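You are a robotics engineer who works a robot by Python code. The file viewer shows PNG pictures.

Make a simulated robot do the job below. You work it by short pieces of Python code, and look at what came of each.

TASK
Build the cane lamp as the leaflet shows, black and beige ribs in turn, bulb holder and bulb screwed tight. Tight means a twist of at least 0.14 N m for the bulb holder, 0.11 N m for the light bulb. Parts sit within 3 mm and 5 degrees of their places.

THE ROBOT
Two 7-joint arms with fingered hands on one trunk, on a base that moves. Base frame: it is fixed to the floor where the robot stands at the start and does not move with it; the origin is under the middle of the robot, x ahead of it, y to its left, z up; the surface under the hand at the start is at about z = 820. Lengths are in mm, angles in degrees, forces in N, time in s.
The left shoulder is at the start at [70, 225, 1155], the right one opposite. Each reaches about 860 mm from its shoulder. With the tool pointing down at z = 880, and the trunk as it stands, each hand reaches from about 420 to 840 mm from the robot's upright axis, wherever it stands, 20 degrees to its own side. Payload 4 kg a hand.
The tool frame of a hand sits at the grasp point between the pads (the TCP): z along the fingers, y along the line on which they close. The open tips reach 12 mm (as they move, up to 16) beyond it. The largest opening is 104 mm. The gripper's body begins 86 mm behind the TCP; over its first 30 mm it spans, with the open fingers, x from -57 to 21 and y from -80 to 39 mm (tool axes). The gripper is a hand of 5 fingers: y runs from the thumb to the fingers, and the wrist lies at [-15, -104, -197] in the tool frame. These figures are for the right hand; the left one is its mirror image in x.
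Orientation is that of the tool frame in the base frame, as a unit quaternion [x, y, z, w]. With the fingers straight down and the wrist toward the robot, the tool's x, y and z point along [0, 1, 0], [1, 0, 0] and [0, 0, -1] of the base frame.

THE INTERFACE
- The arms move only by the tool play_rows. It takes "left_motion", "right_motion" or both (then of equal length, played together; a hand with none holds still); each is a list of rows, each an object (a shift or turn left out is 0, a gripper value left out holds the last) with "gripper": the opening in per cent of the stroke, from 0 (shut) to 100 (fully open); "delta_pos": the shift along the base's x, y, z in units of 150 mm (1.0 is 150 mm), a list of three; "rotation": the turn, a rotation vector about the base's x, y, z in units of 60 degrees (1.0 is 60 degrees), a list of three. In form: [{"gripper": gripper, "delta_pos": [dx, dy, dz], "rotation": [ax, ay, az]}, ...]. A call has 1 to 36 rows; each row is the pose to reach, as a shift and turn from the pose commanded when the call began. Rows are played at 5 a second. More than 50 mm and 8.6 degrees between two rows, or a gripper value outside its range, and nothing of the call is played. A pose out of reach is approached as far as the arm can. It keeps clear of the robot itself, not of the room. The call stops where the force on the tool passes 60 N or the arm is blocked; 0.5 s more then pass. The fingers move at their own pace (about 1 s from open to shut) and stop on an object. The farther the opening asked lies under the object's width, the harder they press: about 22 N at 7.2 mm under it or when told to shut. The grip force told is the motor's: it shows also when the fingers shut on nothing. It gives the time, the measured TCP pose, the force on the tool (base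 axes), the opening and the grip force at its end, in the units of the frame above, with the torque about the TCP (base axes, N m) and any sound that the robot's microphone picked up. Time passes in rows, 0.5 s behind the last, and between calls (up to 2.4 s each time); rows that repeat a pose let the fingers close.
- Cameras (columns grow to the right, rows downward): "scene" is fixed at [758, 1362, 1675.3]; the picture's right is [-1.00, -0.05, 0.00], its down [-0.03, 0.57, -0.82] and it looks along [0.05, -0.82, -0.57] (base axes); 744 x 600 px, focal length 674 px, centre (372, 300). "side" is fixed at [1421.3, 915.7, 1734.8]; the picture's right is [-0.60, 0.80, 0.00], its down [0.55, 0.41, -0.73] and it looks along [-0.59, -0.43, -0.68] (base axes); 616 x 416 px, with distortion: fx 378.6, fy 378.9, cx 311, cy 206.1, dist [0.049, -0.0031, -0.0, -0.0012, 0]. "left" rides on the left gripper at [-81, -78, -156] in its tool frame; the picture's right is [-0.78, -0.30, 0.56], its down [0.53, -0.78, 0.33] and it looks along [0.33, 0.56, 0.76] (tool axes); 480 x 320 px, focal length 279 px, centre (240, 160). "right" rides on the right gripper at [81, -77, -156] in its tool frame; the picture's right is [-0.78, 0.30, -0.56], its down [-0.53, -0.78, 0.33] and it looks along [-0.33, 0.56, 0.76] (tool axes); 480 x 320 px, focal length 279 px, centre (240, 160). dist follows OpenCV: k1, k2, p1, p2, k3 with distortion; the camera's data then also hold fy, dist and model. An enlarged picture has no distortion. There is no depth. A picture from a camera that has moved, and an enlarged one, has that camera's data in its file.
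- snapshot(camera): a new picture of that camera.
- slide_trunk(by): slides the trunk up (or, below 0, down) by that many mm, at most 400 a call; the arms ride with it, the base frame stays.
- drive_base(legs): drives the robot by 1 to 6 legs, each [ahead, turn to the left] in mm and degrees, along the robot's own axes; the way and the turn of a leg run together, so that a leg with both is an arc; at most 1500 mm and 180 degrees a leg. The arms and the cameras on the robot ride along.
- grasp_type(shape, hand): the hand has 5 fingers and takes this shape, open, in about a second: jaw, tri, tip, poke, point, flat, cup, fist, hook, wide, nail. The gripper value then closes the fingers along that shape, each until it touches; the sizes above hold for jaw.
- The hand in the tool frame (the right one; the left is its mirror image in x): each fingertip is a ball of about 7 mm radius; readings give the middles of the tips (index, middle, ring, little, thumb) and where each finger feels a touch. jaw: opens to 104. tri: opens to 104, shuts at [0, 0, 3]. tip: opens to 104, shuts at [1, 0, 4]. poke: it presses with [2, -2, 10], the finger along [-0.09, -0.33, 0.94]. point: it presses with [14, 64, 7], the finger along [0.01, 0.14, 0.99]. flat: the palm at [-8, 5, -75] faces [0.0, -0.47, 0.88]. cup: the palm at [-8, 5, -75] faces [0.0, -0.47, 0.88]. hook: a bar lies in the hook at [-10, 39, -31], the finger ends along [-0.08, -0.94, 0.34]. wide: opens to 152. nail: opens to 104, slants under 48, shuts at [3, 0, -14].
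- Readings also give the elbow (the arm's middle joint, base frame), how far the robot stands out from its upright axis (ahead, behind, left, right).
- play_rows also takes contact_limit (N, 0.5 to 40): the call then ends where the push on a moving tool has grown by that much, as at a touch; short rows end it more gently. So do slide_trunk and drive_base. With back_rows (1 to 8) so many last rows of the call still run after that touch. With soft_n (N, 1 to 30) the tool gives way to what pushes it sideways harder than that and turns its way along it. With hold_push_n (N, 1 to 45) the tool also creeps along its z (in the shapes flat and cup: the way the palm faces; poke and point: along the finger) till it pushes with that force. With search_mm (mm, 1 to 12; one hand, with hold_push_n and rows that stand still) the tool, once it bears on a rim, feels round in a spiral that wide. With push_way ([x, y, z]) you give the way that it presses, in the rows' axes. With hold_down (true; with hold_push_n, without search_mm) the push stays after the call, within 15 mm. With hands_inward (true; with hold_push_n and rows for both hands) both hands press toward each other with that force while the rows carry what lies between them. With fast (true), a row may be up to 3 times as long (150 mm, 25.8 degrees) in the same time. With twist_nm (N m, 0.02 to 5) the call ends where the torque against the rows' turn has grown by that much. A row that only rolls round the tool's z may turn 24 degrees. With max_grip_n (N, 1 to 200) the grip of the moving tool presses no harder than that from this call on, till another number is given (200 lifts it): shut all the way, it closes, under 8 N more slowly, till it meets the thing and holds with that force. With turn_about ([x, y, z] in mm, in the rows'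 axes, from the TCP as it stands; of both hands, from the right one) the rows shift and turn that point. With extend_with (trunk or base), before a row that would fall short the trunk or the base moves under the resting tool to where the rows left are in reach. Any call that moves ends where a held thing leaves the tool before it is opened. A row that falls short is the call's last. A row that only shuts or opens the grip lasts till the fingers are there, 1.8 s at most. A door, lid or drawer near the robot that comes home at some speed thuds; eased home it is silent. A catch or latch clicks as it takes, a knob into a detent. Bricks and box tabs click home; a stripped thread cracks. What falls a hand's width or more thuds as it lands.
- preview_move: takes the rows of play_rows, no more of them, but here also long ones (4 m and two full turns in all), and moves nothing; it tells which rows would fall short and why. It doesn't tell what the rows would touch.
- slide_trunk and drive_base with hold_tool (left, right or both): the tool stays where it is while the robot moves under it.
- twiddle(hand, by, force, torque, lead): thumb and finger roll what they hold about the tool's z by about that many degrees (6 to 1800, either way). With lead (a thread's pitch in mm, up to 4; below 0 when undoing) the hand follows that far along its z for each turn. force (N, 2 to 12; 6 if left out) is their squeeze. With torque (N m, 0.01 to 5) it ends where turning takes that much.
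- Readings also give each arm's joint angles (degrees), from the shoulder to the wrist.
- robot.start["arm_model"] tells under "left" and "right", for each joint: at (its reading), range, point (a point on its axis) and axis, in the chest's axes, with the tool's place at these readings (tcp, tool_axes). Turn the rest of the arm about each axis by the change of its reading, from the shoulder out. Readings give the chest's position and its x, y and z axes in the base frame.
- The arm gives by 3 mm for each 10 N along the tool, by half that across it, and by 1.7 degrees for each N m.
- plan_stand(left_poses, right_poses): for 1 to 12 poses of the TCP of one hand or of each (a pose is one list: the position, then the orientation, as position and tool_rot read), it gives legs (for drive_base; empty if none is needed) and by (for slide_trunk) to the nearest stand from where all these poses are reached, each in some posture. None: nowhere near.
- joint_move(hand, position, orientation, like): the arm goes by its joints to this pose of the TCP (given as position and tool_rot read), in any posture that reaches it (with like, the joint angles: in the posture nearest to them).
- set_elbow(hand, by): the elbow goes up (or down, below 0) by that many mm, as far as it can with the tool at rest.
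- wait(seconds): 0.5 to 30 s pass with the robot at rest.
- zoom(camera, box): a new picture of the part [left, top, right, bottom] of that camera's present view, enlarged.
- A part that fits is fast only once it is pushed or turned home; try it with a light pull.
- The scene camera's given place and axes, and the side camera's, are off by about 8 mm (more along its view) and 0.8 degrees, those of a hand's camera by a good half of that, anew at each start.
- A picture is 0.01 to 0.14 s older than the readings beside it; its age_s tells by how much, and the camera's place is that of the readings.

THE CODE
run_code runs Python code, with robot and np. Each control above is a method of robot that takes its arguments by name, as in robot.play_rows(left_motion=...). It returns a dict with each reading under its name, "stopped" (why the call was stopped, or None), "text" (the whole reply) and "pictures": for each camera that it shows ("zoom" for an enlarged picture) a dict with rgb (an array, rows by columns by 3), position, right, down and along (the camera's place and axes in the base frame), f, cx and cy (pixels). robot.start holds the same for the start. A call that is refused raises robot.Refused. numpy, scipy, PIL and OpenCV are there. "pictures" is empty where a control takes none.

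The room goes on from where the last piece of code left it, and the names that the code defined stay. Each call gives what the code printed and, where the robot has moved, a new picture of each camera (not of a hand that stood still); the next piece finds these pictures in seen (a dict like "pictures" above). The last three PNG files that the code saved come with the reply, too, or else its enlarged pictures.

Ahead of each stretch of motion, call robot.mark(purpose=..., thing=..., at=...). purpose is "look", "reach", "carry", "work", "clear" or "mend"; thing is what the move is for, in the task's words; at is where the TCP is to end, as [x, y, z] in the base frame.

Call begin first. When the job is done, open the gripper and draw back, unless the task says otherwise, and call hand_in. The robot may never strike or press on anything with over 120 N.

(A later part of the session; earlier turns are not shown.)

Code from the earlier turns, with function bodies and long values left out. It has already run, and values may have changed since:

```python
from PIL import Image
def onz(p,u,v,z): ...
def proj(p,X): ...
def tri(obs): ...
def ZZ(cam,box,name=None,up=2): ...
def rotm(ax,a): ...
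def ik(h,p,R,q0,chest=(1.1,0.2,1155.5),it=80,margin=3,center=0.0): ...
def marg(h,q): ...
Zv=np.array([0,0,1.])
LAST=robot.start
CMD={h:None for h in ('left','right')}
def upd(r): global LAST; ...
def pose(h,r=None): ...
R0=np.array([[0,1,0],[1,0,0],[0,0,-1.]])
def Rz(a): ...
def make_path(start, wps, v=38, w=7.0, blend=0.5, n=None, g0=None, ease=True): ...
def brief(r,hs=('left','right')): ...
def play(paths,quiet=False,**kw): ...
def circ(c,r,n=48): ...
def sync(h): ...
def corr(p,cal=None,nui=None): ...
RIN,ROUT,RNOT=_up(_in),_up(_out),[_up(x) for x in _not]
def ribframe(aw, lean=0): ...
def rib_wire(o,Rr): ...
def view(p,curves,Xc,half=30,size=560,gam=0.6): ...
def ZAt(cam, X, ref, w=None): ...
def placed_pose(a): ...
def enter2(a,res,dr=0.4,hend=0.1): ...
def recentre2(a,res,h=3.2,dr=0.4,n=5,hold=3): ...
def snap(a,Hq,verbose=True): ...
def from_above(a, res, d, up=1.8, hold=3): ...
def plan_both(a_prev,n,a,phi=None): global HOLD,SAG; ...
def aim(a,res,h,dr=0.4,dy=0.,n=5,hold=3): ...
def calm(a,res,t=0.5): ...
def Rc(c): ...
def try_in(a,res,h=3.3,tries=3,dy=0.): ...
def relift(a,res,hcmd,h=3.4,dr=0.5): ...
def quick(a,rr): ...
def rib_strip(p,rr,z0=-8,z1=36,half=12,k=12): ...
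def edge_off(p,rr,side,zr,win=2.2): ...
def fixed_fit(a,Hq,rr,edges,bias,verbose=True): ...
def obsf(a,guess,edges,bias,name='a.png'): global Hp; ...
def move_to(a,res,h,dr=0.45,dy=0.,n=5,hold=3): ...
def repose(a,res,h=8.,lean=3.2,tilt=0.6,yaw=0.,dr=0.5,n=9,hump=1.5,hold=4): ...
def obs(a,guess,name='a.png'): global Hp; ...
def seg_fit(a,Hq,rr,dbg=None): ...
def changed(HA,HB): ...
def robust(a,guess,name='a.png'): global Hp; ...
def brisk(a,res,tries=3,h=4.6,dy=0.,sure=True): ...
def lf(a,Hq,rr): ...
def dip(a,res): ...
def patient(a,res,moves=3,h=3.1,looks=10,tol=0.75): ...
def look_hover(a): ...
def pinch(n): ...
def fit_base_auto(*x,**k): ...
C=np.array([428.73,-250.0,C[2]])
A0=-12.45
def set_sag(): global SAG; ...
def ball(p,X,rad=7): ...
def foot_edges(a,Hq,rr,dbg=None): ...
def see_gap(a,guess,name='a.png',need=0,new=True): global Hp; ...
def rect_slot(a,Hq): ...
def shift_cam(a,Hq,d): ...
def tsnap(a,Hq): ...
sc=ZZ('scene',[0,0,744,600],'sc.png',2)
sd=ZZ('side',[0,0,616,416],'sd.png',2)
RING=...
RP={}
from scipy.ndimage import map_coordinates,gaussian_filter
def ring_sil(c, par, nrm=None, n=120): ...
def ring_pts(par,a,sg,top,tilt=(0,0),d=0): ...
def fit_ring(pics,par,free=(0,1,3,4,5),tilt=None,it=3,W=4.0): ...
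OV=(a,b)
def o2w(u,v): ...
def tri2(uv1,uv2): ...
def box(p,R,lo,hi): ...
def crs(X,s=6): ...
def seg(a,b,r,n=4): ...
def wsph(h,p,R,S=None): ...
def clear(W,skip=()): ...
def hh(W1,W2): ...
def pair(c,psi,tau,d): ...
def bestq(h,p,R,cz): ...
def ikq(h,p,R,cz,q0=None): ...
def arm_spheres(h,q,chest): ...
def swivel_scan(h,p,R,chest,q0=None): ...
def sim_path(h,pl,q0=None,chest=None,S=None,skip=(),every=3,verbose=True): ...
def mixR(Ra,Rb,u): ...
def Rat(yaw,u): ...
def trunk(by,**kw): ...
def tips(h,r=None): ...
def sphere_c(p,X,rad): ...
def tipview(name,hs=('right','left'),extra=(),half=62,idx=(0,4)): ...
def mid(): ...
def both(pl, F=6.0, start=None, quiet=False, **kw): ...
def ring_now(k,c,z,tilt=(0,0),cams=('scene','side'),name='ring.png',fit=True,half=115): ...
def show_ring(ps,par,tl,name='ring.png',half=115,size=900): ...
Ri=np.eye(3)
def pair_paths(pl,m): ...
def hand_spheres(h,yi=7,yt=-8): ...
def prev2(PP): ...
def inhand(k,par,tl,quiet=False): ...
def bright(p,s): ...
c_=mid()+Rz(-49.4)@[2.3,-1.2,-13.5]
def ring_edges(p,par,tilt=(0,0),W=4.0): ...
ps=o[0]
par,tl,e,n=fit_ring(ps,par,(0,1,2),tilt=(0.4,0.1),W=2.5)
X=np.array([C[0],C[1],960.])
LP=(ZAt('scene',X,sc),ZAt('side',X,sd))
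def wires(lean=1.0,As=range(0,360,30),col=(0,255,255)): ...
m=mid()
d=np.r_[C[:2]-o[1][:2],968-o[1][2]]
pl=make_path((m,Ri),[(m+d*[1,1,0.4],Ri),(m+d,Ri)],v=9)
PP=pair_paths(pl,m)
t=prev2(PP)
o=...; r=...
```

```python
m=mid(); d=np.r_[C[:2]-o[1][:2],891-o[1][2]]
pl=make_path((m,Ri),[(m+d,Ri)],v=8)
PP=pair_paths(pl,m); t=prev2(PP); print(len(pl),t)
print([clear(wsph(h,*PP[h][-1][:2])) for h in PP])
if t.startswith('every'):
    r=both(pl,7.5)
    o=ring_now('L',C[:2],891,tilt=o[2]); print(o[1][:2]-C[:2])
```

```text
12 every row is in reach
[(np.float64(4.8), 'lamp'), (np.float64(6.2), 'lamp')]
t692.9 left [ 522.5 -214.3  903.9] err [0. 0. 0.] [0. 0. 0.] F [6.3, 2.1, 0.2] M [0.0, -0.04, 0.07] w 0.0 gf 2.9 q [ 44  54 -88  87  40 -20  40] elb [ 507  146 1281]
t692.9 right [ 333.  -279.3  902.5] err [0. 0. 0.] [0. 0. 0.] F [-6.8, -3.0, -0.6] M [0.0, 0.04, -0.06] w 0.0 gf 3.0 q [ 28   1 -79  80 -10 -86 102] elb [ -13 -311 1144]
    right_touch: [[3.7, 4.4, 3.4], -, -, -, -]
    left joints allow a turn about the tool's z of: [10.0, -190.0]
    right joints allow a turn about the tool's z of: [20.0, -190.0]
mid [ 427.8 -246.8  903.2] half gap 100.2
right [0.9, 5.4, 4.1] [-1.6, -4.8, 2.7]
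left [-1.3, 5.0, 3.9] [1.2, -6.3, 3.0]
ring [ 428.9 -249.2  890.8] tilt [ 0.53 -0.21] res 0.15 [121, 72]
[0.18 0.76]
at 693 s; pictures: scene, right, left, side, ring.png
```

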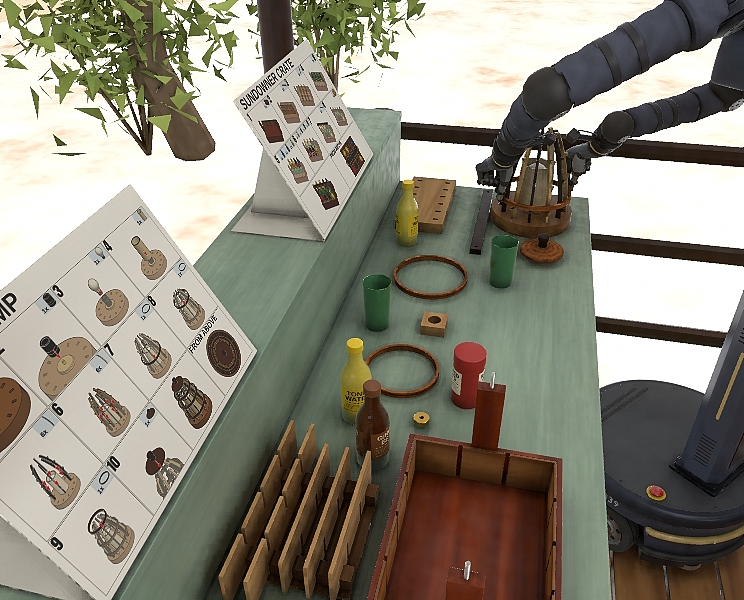

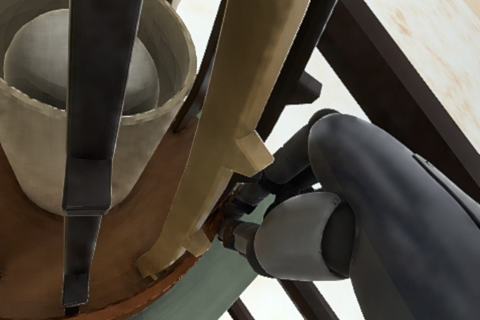

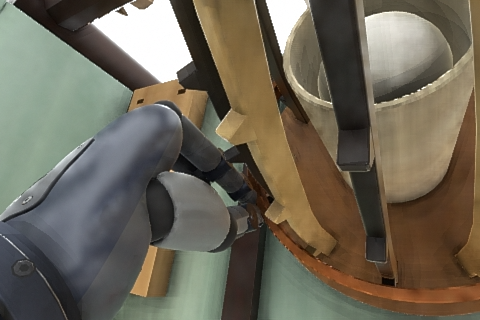

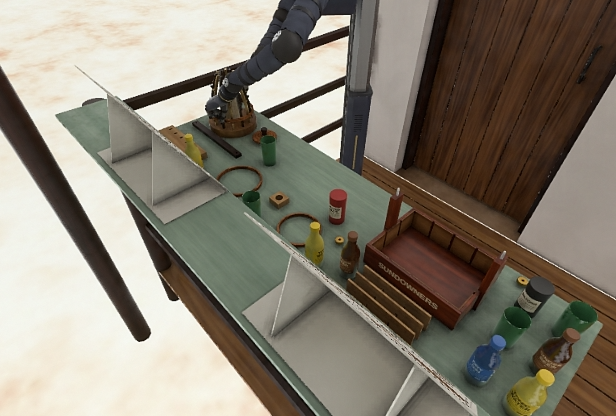

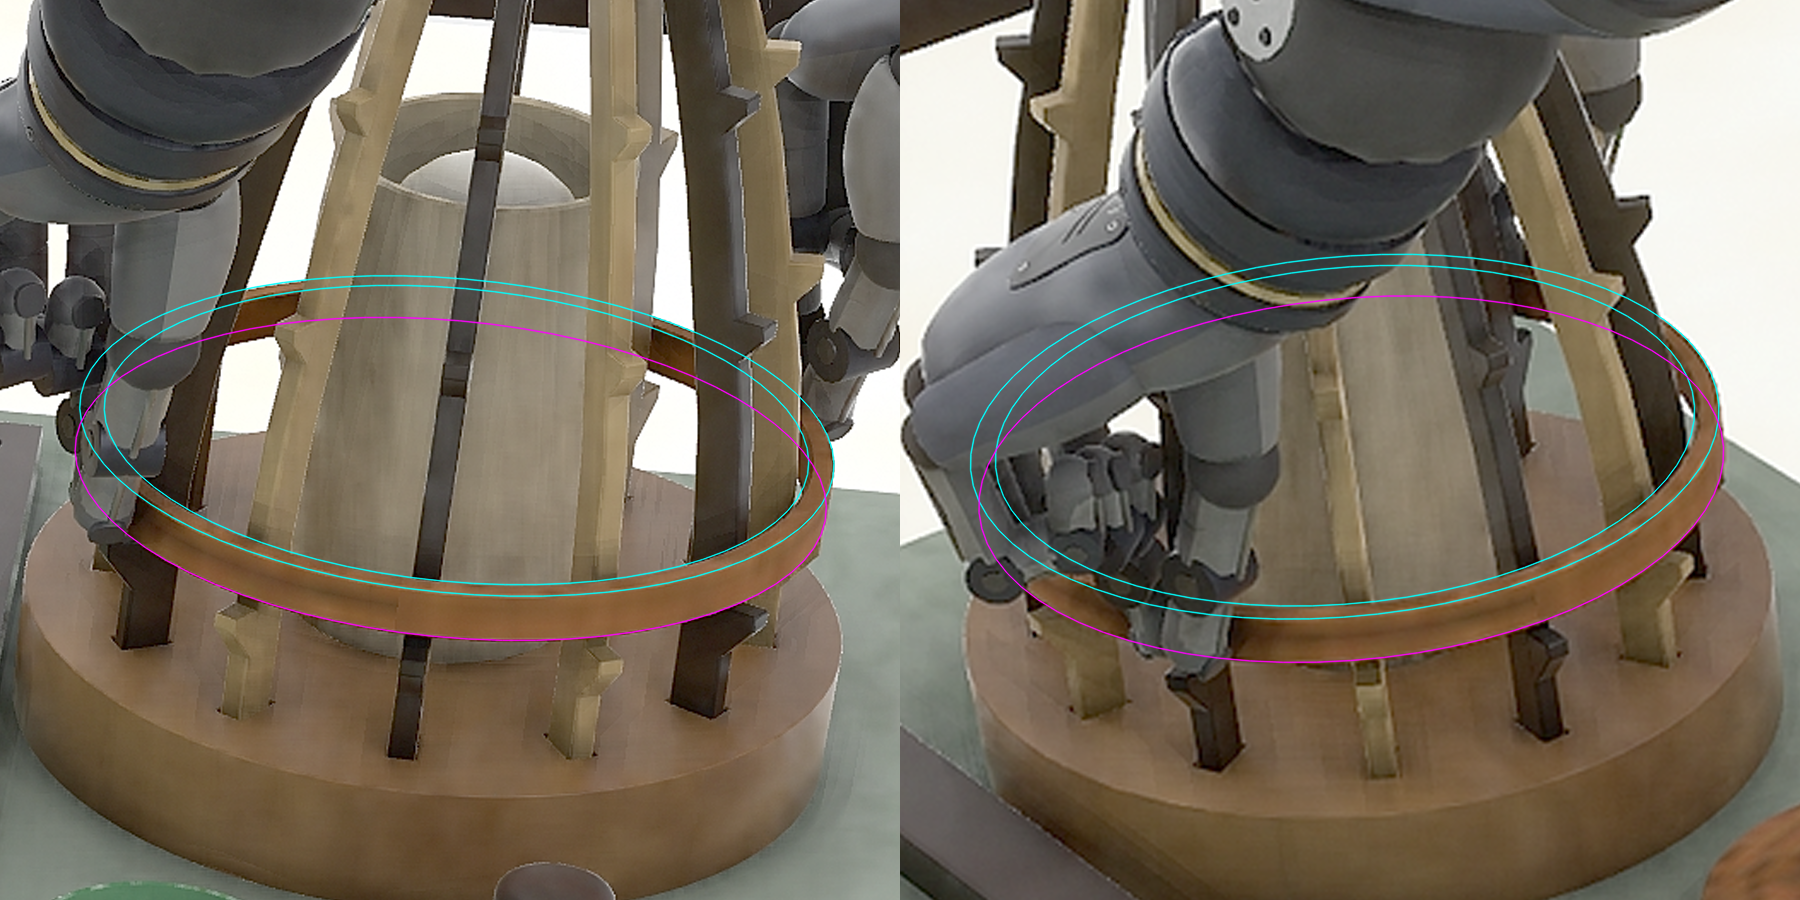

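```python
m=mid(); d=np.array([-0.1,-0.5,-8.0])
r=both([(m+d*u,Ri) for u in(0.3,0.6,0.85,1,1,1)],6.0)
o=ring_now('L',C[:2],883,tilt=(0.2,0)); print(o[1][:2]-C[:2])
```

```text
t694.2 left [ 521.5 -213.7  897.3] err [0. 0. 0.] [0. 0. 0.] F [5.6, 1.7, 1.1] M [0.0, 0.03, -0.01] w 0.0 gf 2.7 q [ 44  53 -88  85  40 -19  39] elb [ 505  143 1281]
t694.2 right [ 333.3 -278.7  896.3] err [0. 0. 0.] [0. 0. 0.] F [-5.5, -1.9, 1.0] M [0.0, 0.01, -0.04] w 0.0 gf 2.7 q [ 28   1 -79  78 -10 -84 102] elb [ -13 -310 1144]
    left_mean force: [5.65, 1.56, 0.82]
    right_mean force: [-5.8, -1.83, 1.19]
    left joints allow a turn about the tool's z of: [10.0, -190.0]
    right joints allow a turn about the tool's z of: [20.0, -190.0]
mid [ 427.4 -246.2  896.8] half gap 99.6
right [0.9, 5.4, 4.1] [-1.6, -4.8, 2.7]
left [-1.3, 5.0, 3.9] [1.2, -6.3, 3.0]
ring [ 428.9 -249.4  884.4] tilt [-0.07 -0.14] res 0.13 [117, 63]
[0.19 0.56]
at 694 s; pictures: scene, right, left, side, ring.png
```

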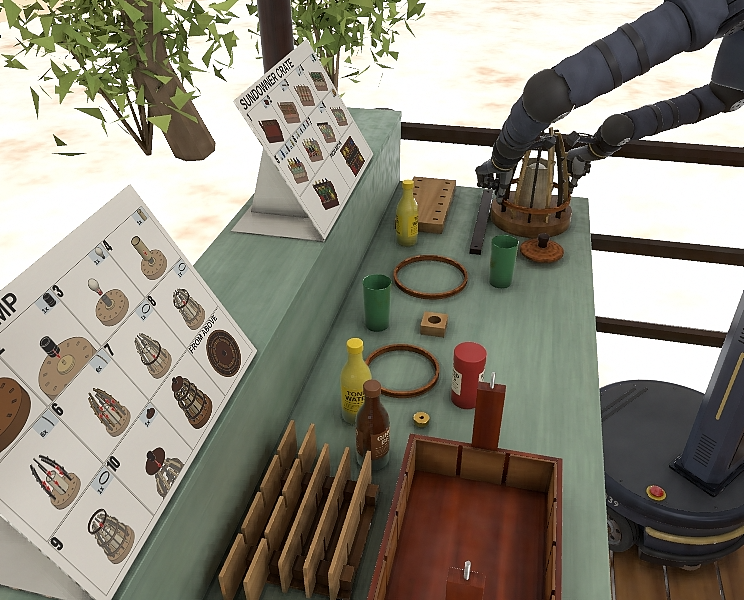

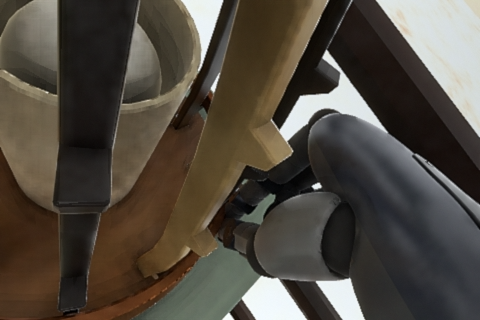

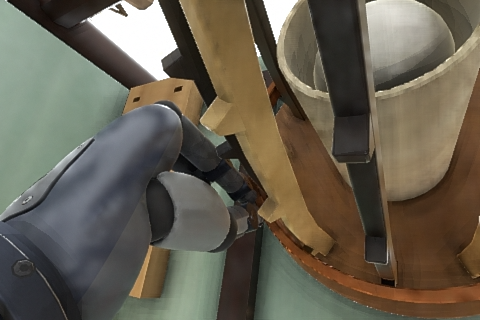

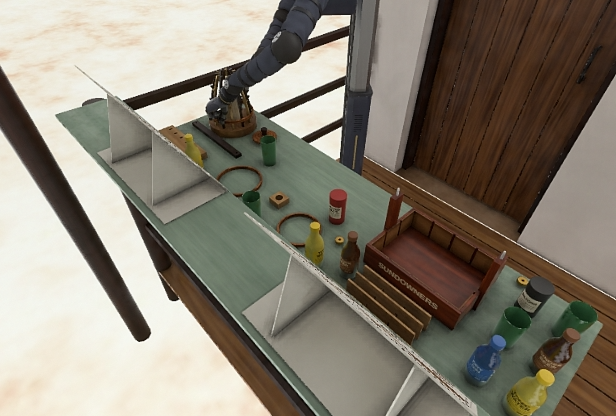

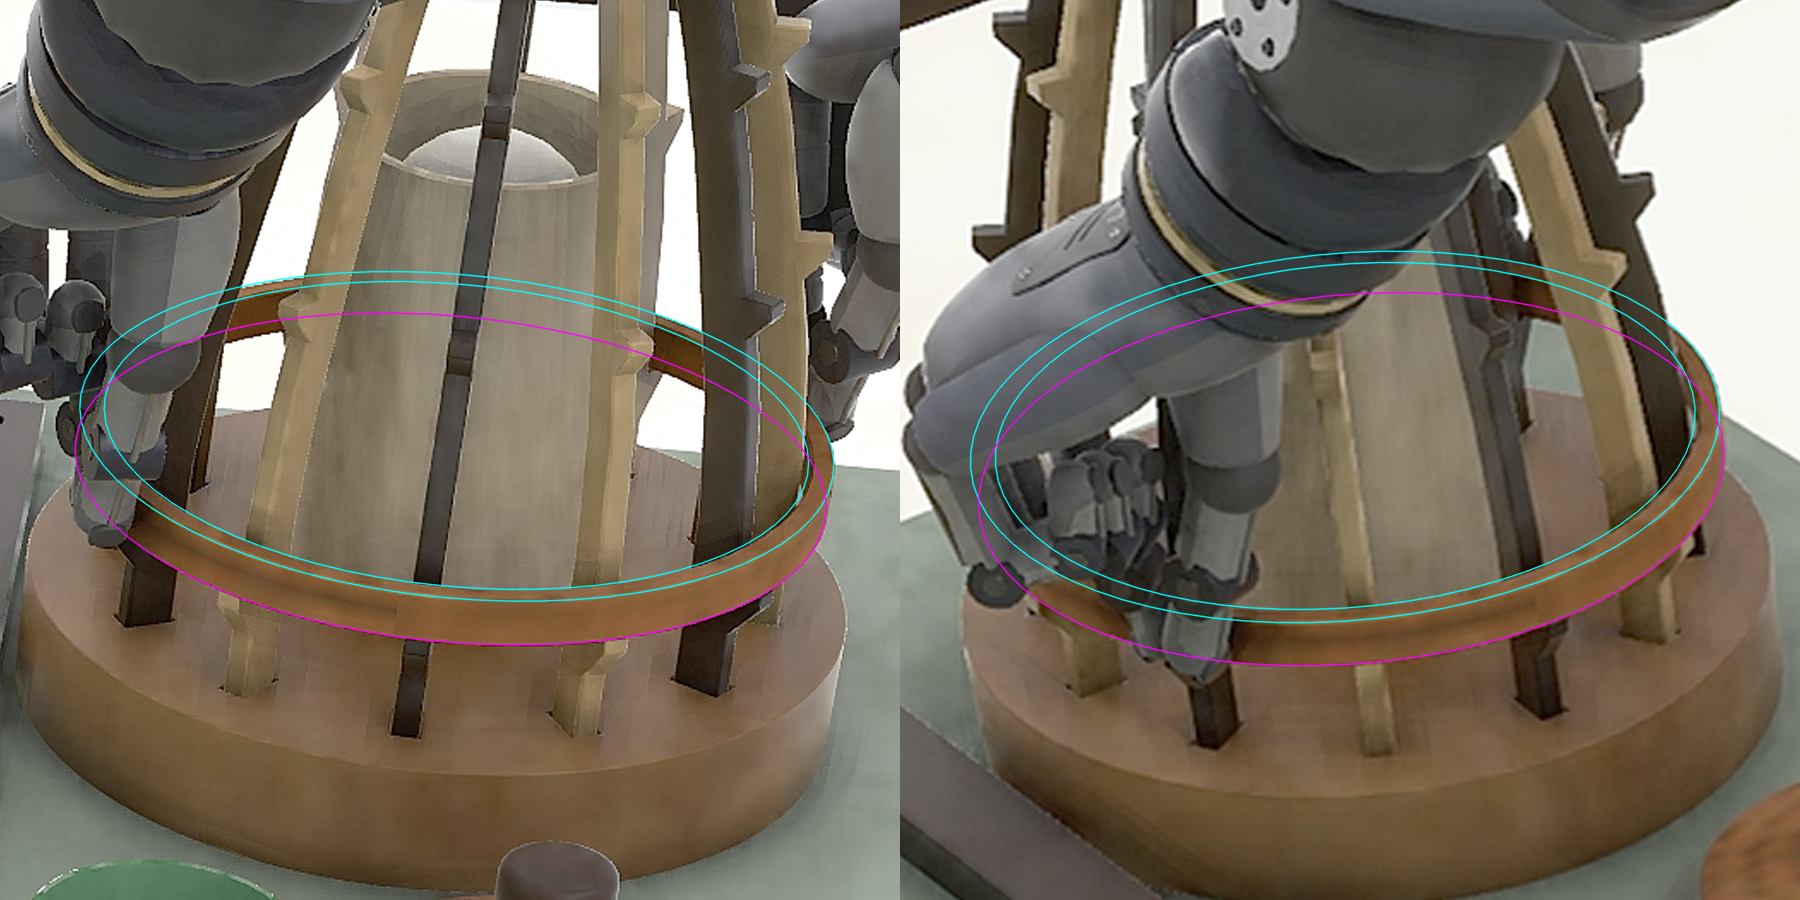

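```python
def pair2(c,psi,tau,d,pit=0,fw=0):
    o={}
    for h,s in(('right',1),('left',-1)):
        o[h]=(np.asarray(c,float)+Rz(psi)@[fw,-s*d,0],Rz(psi)@rotm([1,0,0],np.radians(s*tau))@rotm([0,1,0],np.radians(pit))@R0)
    return o
def f2(x): return f'{x[0]:5.1f} {x[1]:5s}'
for nm,d,psis in(('M',90.5,(-30,-24,-18,-12,-6)),('S',77.5,(-8,-4,0,4,8,12))):
    for psi in psis:
        s=f'{nm} {psi:3d}:'
        for tau,pit in((6,0),(10,0),(10,12),(13,12)):
            P=pair2([*RING[nm]['c'],833],psi,tau,d,pit,-2); Wr=wsph('right',*P['right']); Wl=wsph('left',*P['left'])
            s+=f' |t{tau}p{pit} R{f2(clear(Wr))} L{f2(clear(Wl))} hh{hh(Wr,Wl):.0f}'
        print(s)
# wall behind
for uv in((475*300/1108*0+0,0),): pass
b=ZZ('side',[290,60,470,230]); k=b['rgb'].shape[1]/1108
for uv in((472,413),(618,493),(1060,738)): print(onz(b,uv[0]*k,uv[1]*k,0).round())
```

```text
M -30: |t6p0 R 24.9 cup1  L 20.3 cup2  hh3 |t10p0 R 28.0 cup1  L 14.7 cup2  hh28 |t10p12 R 44.7 bar   L 12.9 cup2  hh32 |t13p12 R 42.9 bar   L  8.4 cup2  hh53
M -24: |t6p0 R 37.7 cup1  L 20.0 cup2  hh3 |t10p0 R 41.8 cup1  L 14.9 cup2  hh28 |t10p12 R 44.5 yb1   L 13.5 cup2  hh32 |t13p12 R 44.8 yb1   L  9.7 cup2  hh53
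M -18: |t6p0 R 41.6 yb1   L 24.2 cup2  hh3 |t10p0 R 41.3 yb1   L 19.8 cup2  hh28 |t10p12 R 29.4 yb1   L 12.9 cup2  hh32 |t13p12 R 29.2 yb1   L  9.6 cup2  hh53
M -12: |t6p0 R 28.2 yb1   L 28.1 stand hh3 |t10p0 R 27.5 yb1   L 25.1 stand hh28 |t10p12 R 15.1 yb1   L 17.7 cup2  hh32 |t13p12 R 14.2 yb1   L 15.0 cup2  hh53
M  -6: |t6p0 R 16.2 yb1   L 19.9 stand hh3 |t10p0 R 14.4 yb1   L 16.1 stand hh28 |t10p12 R  2.5 yb1   L 18.8 stand hh32 |t13p12 R  0.8 yb1   L 16.5 stand hh53
S  -8: |t6p0 R 12.5 cup2  L -6.2 yb2   hh-23 |t10p0 R 11.0 cup2  L -5.7 yb2   hh2 |t10p12 R -1.2 cup2  L-17.4 yb2   hh6 |t13p12 R -2.6 cup2  L-17.7 yb2   hh27
S  -4: |t6p0 R  5.9 cup2  L  2.3 yb2   hh-23 |t10p0 R  3.8 cup2  L  1.9 yb2   hh2 |t10p12 R -7.7 cup2  L -9.5 yb2   hh6 |t13p12 R -9.8 cup2  L -9.8 yb2   hh27
S   0: |t6p0 R  1.0 cup2  L  9.6 yb2   hh-23 |t10p0 R -1.9 cup2  L  9.5 yb2   hh2 |t10p12 R-12.3 cup2  L -2.0 yb2   hh6 |t13p12 R-15.1 cup2  L -2.2 yb2   hh27
S   4: |t6p0 R -3.0 cup2  L  9.4 can   hh-23 |t10p0 R -7.3 cup2  L 12.4 can   hh2 |t10p12 R-13.9 cup2  L  5.4 yb2   hh6 |t13p12 R-17.3 cup2  L  5.7 yb2   hh27
S   8: |t6p0 R -6.0 cup2  L  3.5 can   hh-23 |t10p0 R-11.0 cup2  L  5.5 can   hh2 |t10p12 R-12.5 cup2  L 13.1 yb2   hh6 |t13p12 R-16.3 cup2  L 13.3 yb2   hh27
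S  12: |t6p0 R -6.5 cup2  L -1.3 can   hh-23 |t10p0 R-11.8 cup2  L -0.6 can   hh2 |t10p12 R-12.5 cup2  L 19.7 yb2   hh6 |t13p12 R-16.5 cup2  L 19.4 yb2   hh27
[-779. -228.    0.]
[-728.   86.    0.]
[-596.  855.    0.]
at 694 s; pictures: 2004_zoom.png
```

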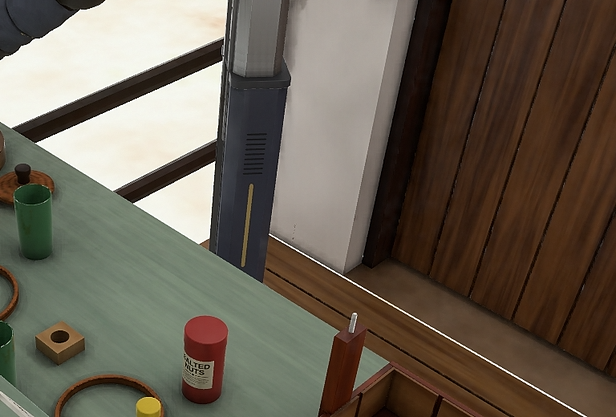

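```python
PROF={'cup1':((536,52.5),[(820,25),(933,29.5)]),'cup2':((811,223.3),[(820,25),(931,29.5)]),'can':((637.2,441.5),[(820,27.5),(932,28.5)]),
'yb2':((834.2,492.8),[(820,27),(905,27),(925,22),(945,13),(965,12),(967,15),(985,15)]),'yb1':((753,-125),[(820,27),(905,27),(925,22),(945,13),(965,12),(967,15),(985,15)])}
ims=[]
for k in('cup2','can','yb2','yb1'):
    c,pr_=PROF[k]; X=np.array([*c,900.]); row=[]
    for cam,ref in(('scene',sc),('side',sd)):
        row.append(view(ZAt(cam,X,ref),[(circ([*c,z],r),(0,255,255)) for z,r in pr_],X,half=95,size=480))
    ims.append(np.vstack(row))
Image.fromarray(np.hstack(ims)).save('obs.png')
```

```text
at 694 s; pictures: obs.png
```

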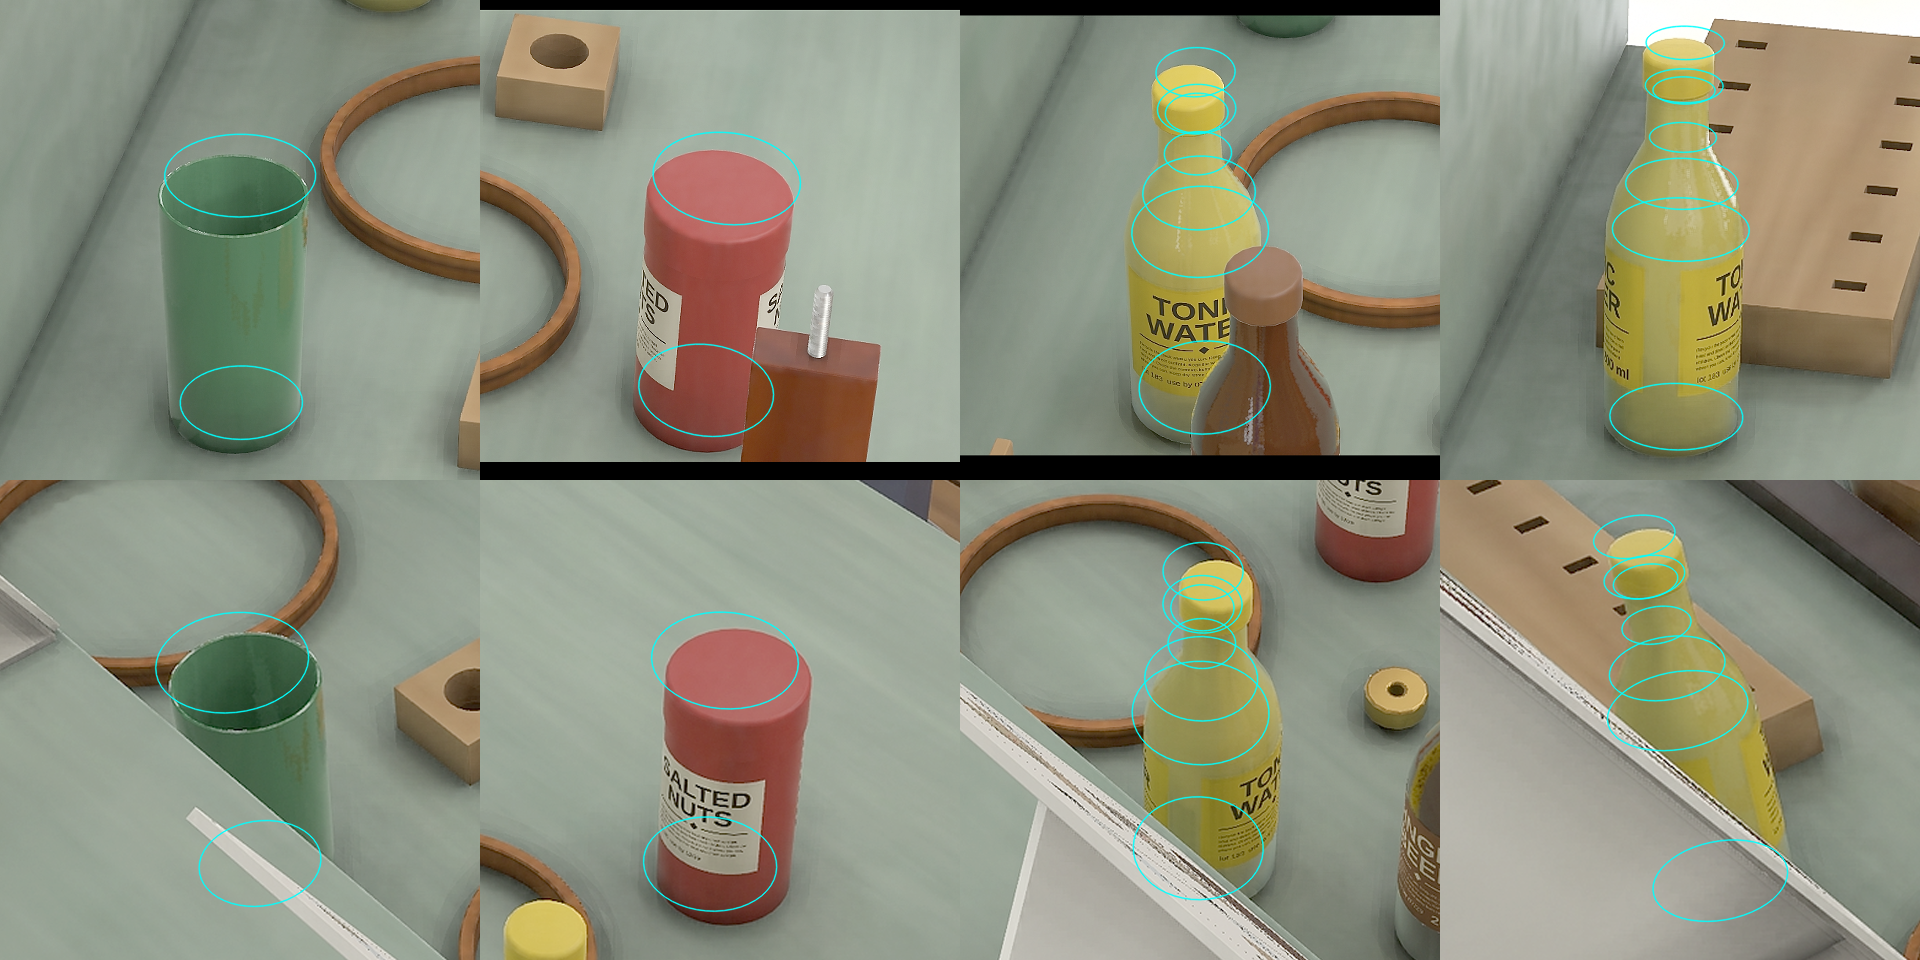

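```python
def tri2(uv1,uv2):
    a,b=[corr(p) for p in OV]; u1=proj(a,o2w(*uv1)); u2=proj(b,o2w(*uv2))
    return tri([(a,*u1),(b,*u2)])
TOP={}
for nm,u1,u2 in[('cup1',(1346,760),(1217,916)),('cup2',(993,193),(866,356)),('can',(551,552),(425,716)),('yb2',(584,132),(382,400)),('bb',(358,208),(160,474)),('knob',(1405,942),(1345,1013)),('stand',(739,427),(716,460)),('post',(441,624),(142,1020)),('nut',(214,375),(200,395))]:
    TOP[nm]=tri2(u1,u2)[0]; print(nm,TOP[nm].round(1))
BOT=[(820,27.5),(900,27.5),(920,22),(940,13.5),(960,12.5),(962,14.5),(980,14.5)]
PROF={'cup1':(TOP['cup1'][:2],[(820,25.5),(927,29.5)]),'cup2':(TOP['cup2'][:2],[(820,25.5),(927,29.5)]),'can':(TOP['can'][:2],[(820,28),(927,28.5)]),'yb2':(TOP['yb2'][:2],BOT),'bb':(TOP['bb'][:2],BOT),'yb1':((755,-121.5),BOT)}
ims=[]
for k in('cup2','can','yb2','yb1'):
    c,pr_=PROF[k]; X=np.array([*c,900.]); row=[]
    for cam,ref in(('scene',sc),('side',sd)):
        row.append(view(ZAt(cam,X,ref),[(circ([*c,z],r),(0,255,255)) for z,r in pr_],X,half=95,size=480))
    ims.append(np.vstack(row))
Image.fromarray(np.hstack(ims)).save('obs.png')
```

```text
cup1 [538.5  58.  926.6]
cup2 [814.1 231.3 927.7]
can [640.1 448.6 930. ]
yb2 [836.9 500.  984.3]
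bb [802.8 600.9 983.7]
knob [428.  -67.  872.2]
stand [694.3 240.7 843.2]
post [ 628.1  635.6 1047. ]
nut [722.1 515.6 834.2]
at 694 s; pictures: obs.png
```

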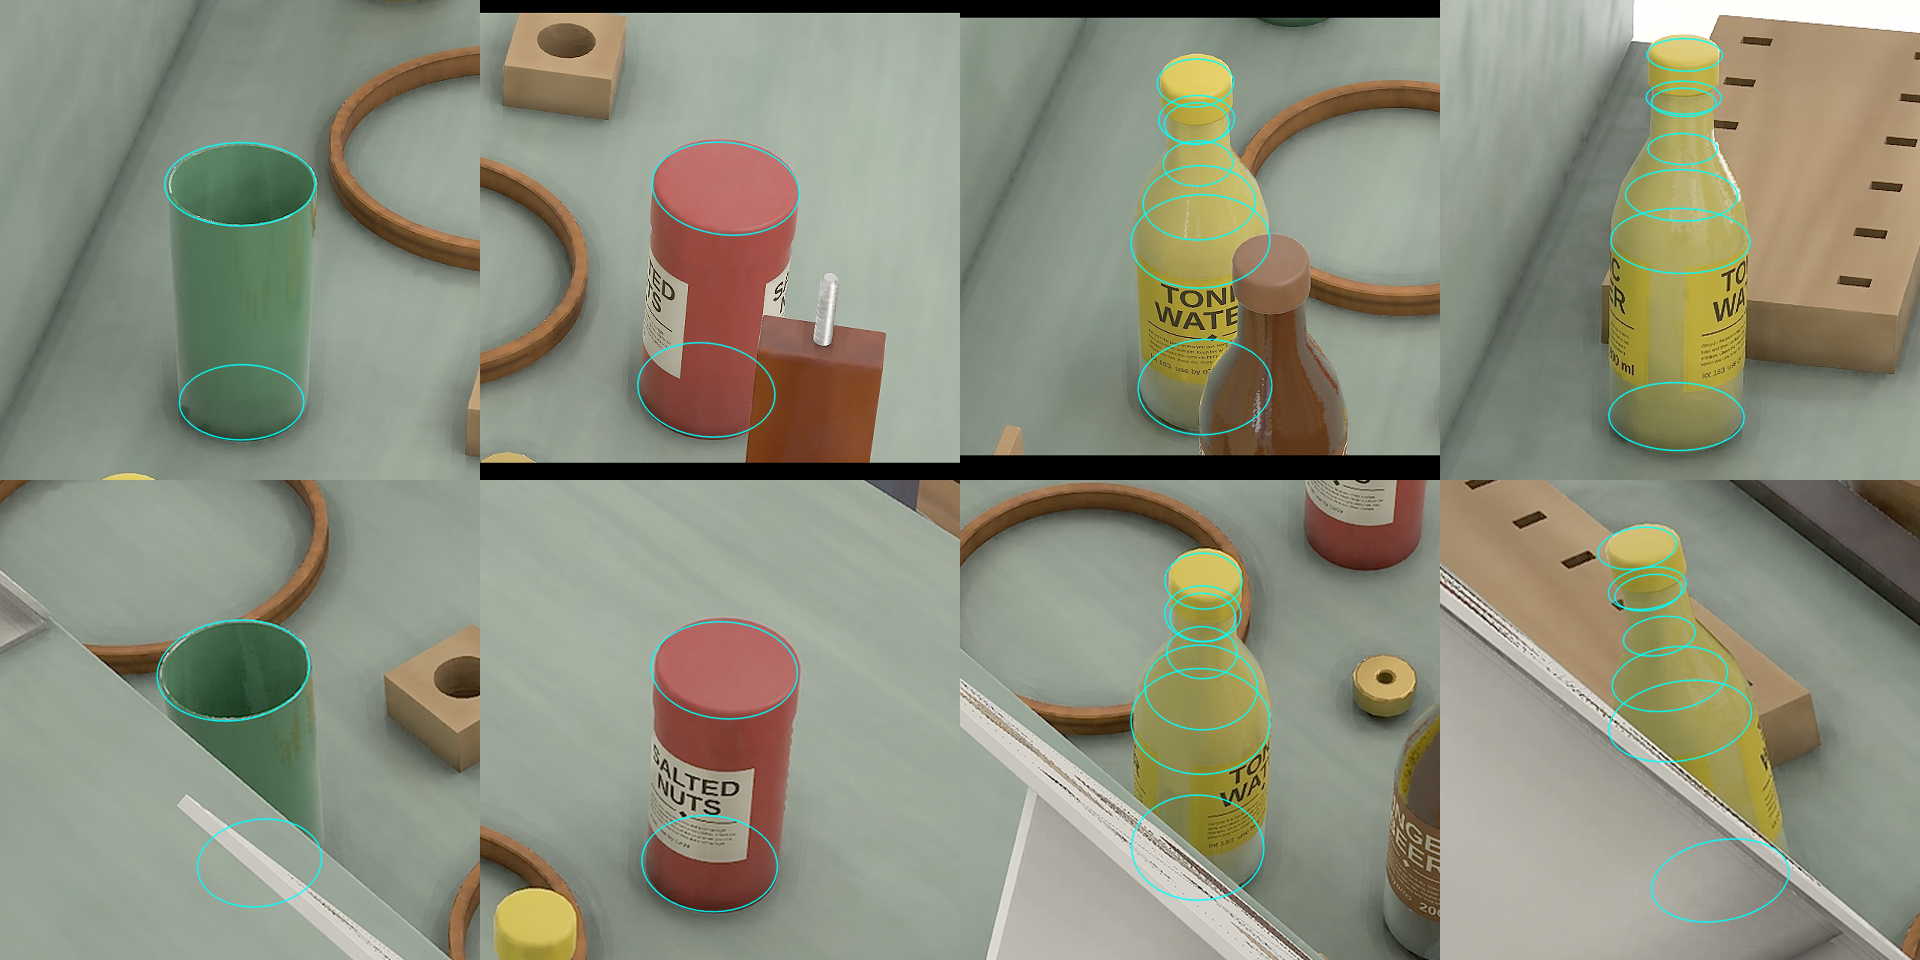

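```python
OBS={'cup1':(538.5,58,29.5,928),'cup2':(814,231.3,29.5,928),'can':(640,448.6,28.5,931),'stand':(694.3,240.7,34,845),'post':(628,636,24,1050),'cap':(428,-67,53,840),'knob':(428,-67,14,874),'bar':(575,-75,20,837),'rack':(695,-200,50,850),'nut':(722,515.6,15,835)}
for k,c in(('yb2',(836.9,500)),('bb',(802.8,601)),('yb1',(754.5,-119.5))):
    for i,(r_,t_) in enumerate(((27.5,908),(25,918),(22,927),(18,938),(14.5,985))): OBS[k+'_%d'%i]=(*c,r_,t_)
def handR(h,psi,tau,pit,dy=0):
    s=1 if h=='right' else -1
    return Rz(psi+dy)@rotm([1,0,0],np.radians(s*tau))@rotm([0,1,0],np.radians(pit))@R0
for nm,d,psis in(('M',90.5,(-24,-20,-16,-12)),('S',77.5,(-16,-12,-8,-4,0,4))):
    for psi in psis:
        s=f'{nm} {psi:3d}:'
        for h,sg in(('right',1),('left',-1)):
            res=[]
            for tau in(8,12):
                for pit in(-20,-10,0,10):
                    for dy in(-24,-12,0,12,24):
                        p=np.array([*RING[nm]['c'],833])+Rz(psi)@[-2,-sg*(d+3),0]
                        cl=clear(wsph(h,p,handR(h,psi,tau,pit,dy))); res.append((cl[0],cl[1],tau,pit,dy))
            res.sort(reverse=True)
            z=[x for x in res if x[3]==0 and x[4]==0][0]; y=[x for x in res if x[4]==0][0]; w_=[x for x in res if x[3]==0][0]
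            s+=f'\n     {h[0]} plain {z} pitch {y} yaw {w_} best {res[0]}'
        print(s.replace('np.float64',''))
```

```text
M -24:
     r plain ((47.7), 'cup1', 8, 0, 0) pitch ((47.7), 'cup1', 8, 0, 0) yaw ((47.7), 'cup1', 8, 0, 0) best ((47.7), 'cup1', 8, 0, 0)
     l plain ((23.4), 'cup2', 8, 0, 0) pitch ((33.0), 'cup2', 8, -20, 0) yaw ((27.7), 'cup2', 8, 0, 24) best ((33.7), 'stand', 8, -10, 24)
M -20:
     r plain ((46.1), 'yb1_0', 12, 0, 0) pitch ((46.1), 'yb1_0', 12, 0, 0) yaw ((47.1), 'cup1', 12, 0, -12) best ((47.1), 'cup1', 12, 0, -12)
     l plain ((25.7), 'cup2', 8, 0, 0) pitch ((32.2), 'cup2', 8, -10, 0) yaw ((30.0), 'stand', 8, 0, 24) best ((33.1), 'stand', 8, -10, 12)
M -16:
     r plain ((36.1), 'yb1_0', 8, 0, 0) pitch ((43.5), 'yb1_0', 8, -10, 0) yaw ((45.0), 'yb1_0', 12, 0, -12) best ((45.0), 'yb1_0', 12, 0, -12)
     l plain ((29.9), 'cup2', 8, 0, 0) pitch ((32.8), 'stand', 8, -10, 0) yaw ((30.6), 'cup2', 8, 0, -24) best ((33.5), 'cup2', 8, -10, -12)
M -12:
     r plain ((26.5), 'yb1_0', 8, 0, 0) pitch ((33.7), 'yb1_0', 8, -10, 0) yaw ((42.2), 'yb1_0', 12, 0, -24) best ((43.1), 'cup1', 12, -10, -12)
     l plain ((30.7), 'stand', 8, 0, 0) pitch ((30.7), 'stand', 8, 0, 0) yaw ((32.9), 'cup2', 8, 0, -24) best ((32.9), 'cup2', 8, 0, -24)
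S -16:
     r plain ((13.3), 'stand', 8, 0, 0) pitch ((13.6), 'stand', 8, -10, 0) yaw ((17.7), 'stand', 8, 0, 12) best ((17.7), 'stand', 8, 0, 12)
     l plain ((-21.7), 'yb2_0', 8, 0, 0) pitch ((-6.8), 'yb2_0', 8, -20, 0) yaw ((-4.2), 'yb2_0', 12, 0, 24) best ((-1.4), 'can', 12, -10, 24)
S -12:
     r plain ((16.6), 'stand', 8, 0, 0) pitch ((16.6), 'stand', 8, 0, 0) yaw ((16.6), 'stand', 8, 0, 0) best ((17.0), 'cup2', 8, -10, 12)
     l plain ((-13.2), 'yb2_0', 8, 0, 0) pitch ((2.2), 'yb2_0', 12, -20, 0) yaw ((3.5), 'yb2_0', 8, 0, 24) best ((3.6), 'yb2_0', 12, -10, 12)
S  -8:
     r plain ((10.0), 'cup2', 8, 0, 0) pitch ((17.1), 'cup2', 8, -10, 0) yaw ((15.8), 'stand', 8, 0, -12) best ((17.1), 'cup2', 8, -10, 0)
     l plain ((-4.0), 'yb2_0', 12, 0, 0) pitch ((3.5), 'yb2_0', 12, -10, 0) yaw ((9.5), 'yb2_0', 12, 0, 24) best ((9.5), 'yb2_0', 12, 0, 24)
S  -4:
     r plain ((2.0), 'cup2', 8, 0, 0) pitch ((16.2), 'cup2', 8, -20, 0) yaw ((15.3), 'stand', 8, 0, -24) best ((17.9), 'stand', 8, -10, -12)
     l plain ((5.2), 'yb2_0', 12, 0, 0) pitch ((7.9), 'can', 12, -10, 0) yaw ((12.4), 'yb2_0', 12, 0, 12) best ((12.4), 'yb2_0', 12, 0, 12)
S   0:
     r plain ((-5.4), 'cup2', 8, 0, 0) pitch ((8.0), 'cup2', 8, -20, 0) yaw ((12.3), 'cup2', 8, 0, -24) best ((17.6), 'stand', 8, -10, -24)
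     l plain ((13.2), 'yb2_0', 8, 0, 0) pitch ((13.2), 'yb2_0', 8, 0, 0) yaw ((13.2), 'yb2_0', 8, 0, 0) best ((13.2), 'yb2_0', 8, 0, 0)
S   4:
     r plain ((-10.9), 'cup2', 8, 0, 0) pitch ((0.7), 'cup2', 8, -20, 0) yaw ((3.5), 'cup2', 12, 0, -24) best ((18.9), 'cup2', 8, -20, -24)
     l plain ((11.6), 'can', 12, 0, 0) pitch ((12.0), 'yb2_0', 12, 10, 0) yaw ((12.5), 'yb2_0', 12, 0, -12) best ((17.6), 'can', 8, 10, 24)
at 694 s; pictures: none, as the robot has not moved
```

```python
def tob(st,p,R=None):
    B=Rz(st[2]); q=B.T@(np.asarray(p,float)-[st[0],st[1],0])
    return q if R is None else (q,B.T@R)
def frb(st,p,R=None):
    B=Rz(st[2]); q=np.asarray(p,float)@B.T+[st[0],st[1],0]
    return q if R is None else (q,B@R)
def ik_st(h,p,R,st,cz,q0=None,center=0.3):
    q,e=ik(h,*tob(st,p,R),LAST[h+'_joint angles'] if q0 is None else q0,(0.,0.,cz),center=center)
    W=arm_spheres(h,q,(0,0,cz)); W[:,:3]=frb(st,W[:,:3])
    return q,e,W
def rep(P,st,cz,tag=''):
    s=f'{tag} st{st} cz{cz}:'
    for h in P:
        q,e,W=ik_st(h,*P[h],st,cz); s+=f' {h[0]} e{e:.0f} m{marg(h,q):.0f} {q.round().astype(int)} {f2(clear(W))}'
    print(s)
ST=(38,215,-8)
for cz in(1270,1320): rep(pair([*RING['M']['c'],833],-18,8,90.5),ST,cz,'M')
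for z in(1093,970): rep(pair([C[0],C[1],z],-54,8,90.5),(38,215,-44),1433,'lampM')
def poseS(c,z,d,psi=-2):
    return {'right':(np.array([*c,z])+Rz(psi)@[-2,-d,0],handR('right',psi,10,-10,-16)),'left':(np.array([*c,z])+Rz(psi)@[-2,d,0],handR('left',psi,12,0,4))}
P=poseS(RING['S']['c'],833,80); print([clear(wsph(h,*P[h])) for h in P],hh(*[wsph(h,*P[h]) for h in P]))
for hd in(5,12):
    for cz in(1200,1250): rep(P,(38,215,hd),cz,'S')
# way out
st0=np.array(LAST['robot x, y, heading'])
def drive_sim(st,legs,n=12):
    out=[]; st=np.array(st,float)
    for a,t in legs:
        for i in range(n):
            hd=st[2]+t/n/2; st=st+[a/n*np.cos(np.radians(hd)),a/n*np.sin(np.radians(hd)),t/n]; out.append(st.copy())
    return out
legs=[[-330,0],[0,41.7],[252,0]]; sts=drive_sim(st0,legs,30); print(sts[29].round(),sts[-1].round(1))
u=(pose('left')[0]-pose('right')[0]); u[2]=0; u/=np.linalg.norm(u)
UP={h:(CMD[h][0]+u*s*22+Zv*120,CMD[h][1]) for h,s in(('right',-1),('left',1))}
for h in UP:
    q,e,W=ik_st(h,*UP[h],st0,1433,center=0.02); W=np.vstack([W,wsph(h,*UP[h]),[*UP[h][0]-Zv*4,9]]); Wb=np.c_[[tob(st0,w[:3]) for w in W],W[:,3]]
    print(h,q.round(),e,min(clear(np.c_[frb(s,Wb[:,:3]),Wb[:,3]]) for s in sts))
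```

```text
M st(38, 215, -8) cz1270: r e0 m50 [ 48  27 -62  72  26 -55  60]  20.1 lamp  l e0 m31 [ 57   8 -70  49  40 -44  39] 133.7 cup2 
M st(38, 215, -8) cz1320: r e0 m47 [ 45  24 -63  63  24 -48  60]  42.3 lamp  l e0 m25 [ 55   2 -71  36  42 -35  34] 133.7 cup2 
lampM st(38, 215, -44) cz1433: r e0 m42 [ 51  39 -64 101  30 -73  71] 215.7 lamp  l e0 m46 [ 59  23 -71  85  37 -63  55] 215.6 lamp 
lampM st(38, 215, -44) cz1433: r e0 m55 [ 38  32 -62  87  18 -59  69] 119.6 lamp  l e0 m40 [ 47  17 -68  70  27 -50  50] 119.4 lamp 
[(np.float64(16.8), 'stand'), (np.float64(11.4), 'yb2_0')] -14.2
S st(38, 215, 5) cz1200: r e0 m18 [ 61  -5 -70  47   8 -65  88]  79.4 cup1  l e0 m48 [ 64  25 -69  50  62 -44  26]  46.6 post 
S st(38, 215, 5) cz1250: r e0 m14 [ 58  -9 -71  35   5 -57  90]  99.9 can   l e0 m39 [ 61  20 -68  41  64 -38  19]  49.7 post 
S st(38, 215, 12) cz1200: r e0 m29 [ 55   6 -62  59   4 -72  87]  54.5 cup1  l e0 m32 [ 67  10 -69  34  66 -42  15]  51.9 post 
S st(38, 215, 12) cz1250: r e0 m26 [ 53   3 -63  51   0 -65  90]  84.1 cup1  l e0 m14 [ 66   1 -65  16  73 -36  -1]  57.5 can  
[-211.  251.  -50.] [ 38.1 215.5  -8. ]
right [  30.    6.  -73.  103.   -7. -103.   93.] 1.14755641504494e-05 (np.float64(46.4), 'lamp')
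left [ 56.  66. -88. 102.  55. -29.  31.] 7.123138368024135e-06 (np.float64(30.2), 'lamp')
at 694 s; pictures: none, as the robot has not moved
```

```python
robot.mark(purpose='clear',thing='large ring',at=[float(x) for x in UP['right'][0]])
PP={}
for h,s in(('right',-1),('left',1)):
    p0,R_=CMD[h]
    PP[h]=[(p0+u*s*a+Zv*b,R_,None) for a,b in((3,0),(8,0),(14,2),(19,9),(22,24),(22,48),(22,75),(22,100),(22,115),(22,120))]
print(prev2(PP))
r=play(PP)
o=ring_now('L',C[:2],884,tilt=(0,0)); print(o[1][:2]-C[:2])
```

```text
every row is in reach
t696.6 right [ 313.9 -283.5 1016.6] err [1.39 2.38 0.3 ] [ 0.14 -0.21  0.14] F [-0.6, 0.0, 0.7] M [0.0, 0.02, 0.02] w 0.0 gf 2.8 q [  32    6  -74  102   -6 -103   95] elb [ -22 -345 1156]
t696.6 left [ 539.9 -208.6 1017.3] err [-2.39 -2.08  0.  ] [-0.06  0.34 -0.12] F [-0.3, 0.3, 0.5] M [-0.01, -0.01, -0.03] w 0.0 gf 3.1 q [ 58  65 -90 101  55 -28  32] elb [ 524  179 1349]
    left joints allow a turn about the tool's z of: [0.0, -160.0]
    right joints allow a turn about the tool's z of: [20.0, -110.0]
ring [ 428.2 -249.6  884.4] tilt [-0.03 -0.06] res 0.19 [177, 115]
[-0.49  0.38]
at 697 s; pictures: scene, right, left, side, ring.png
```

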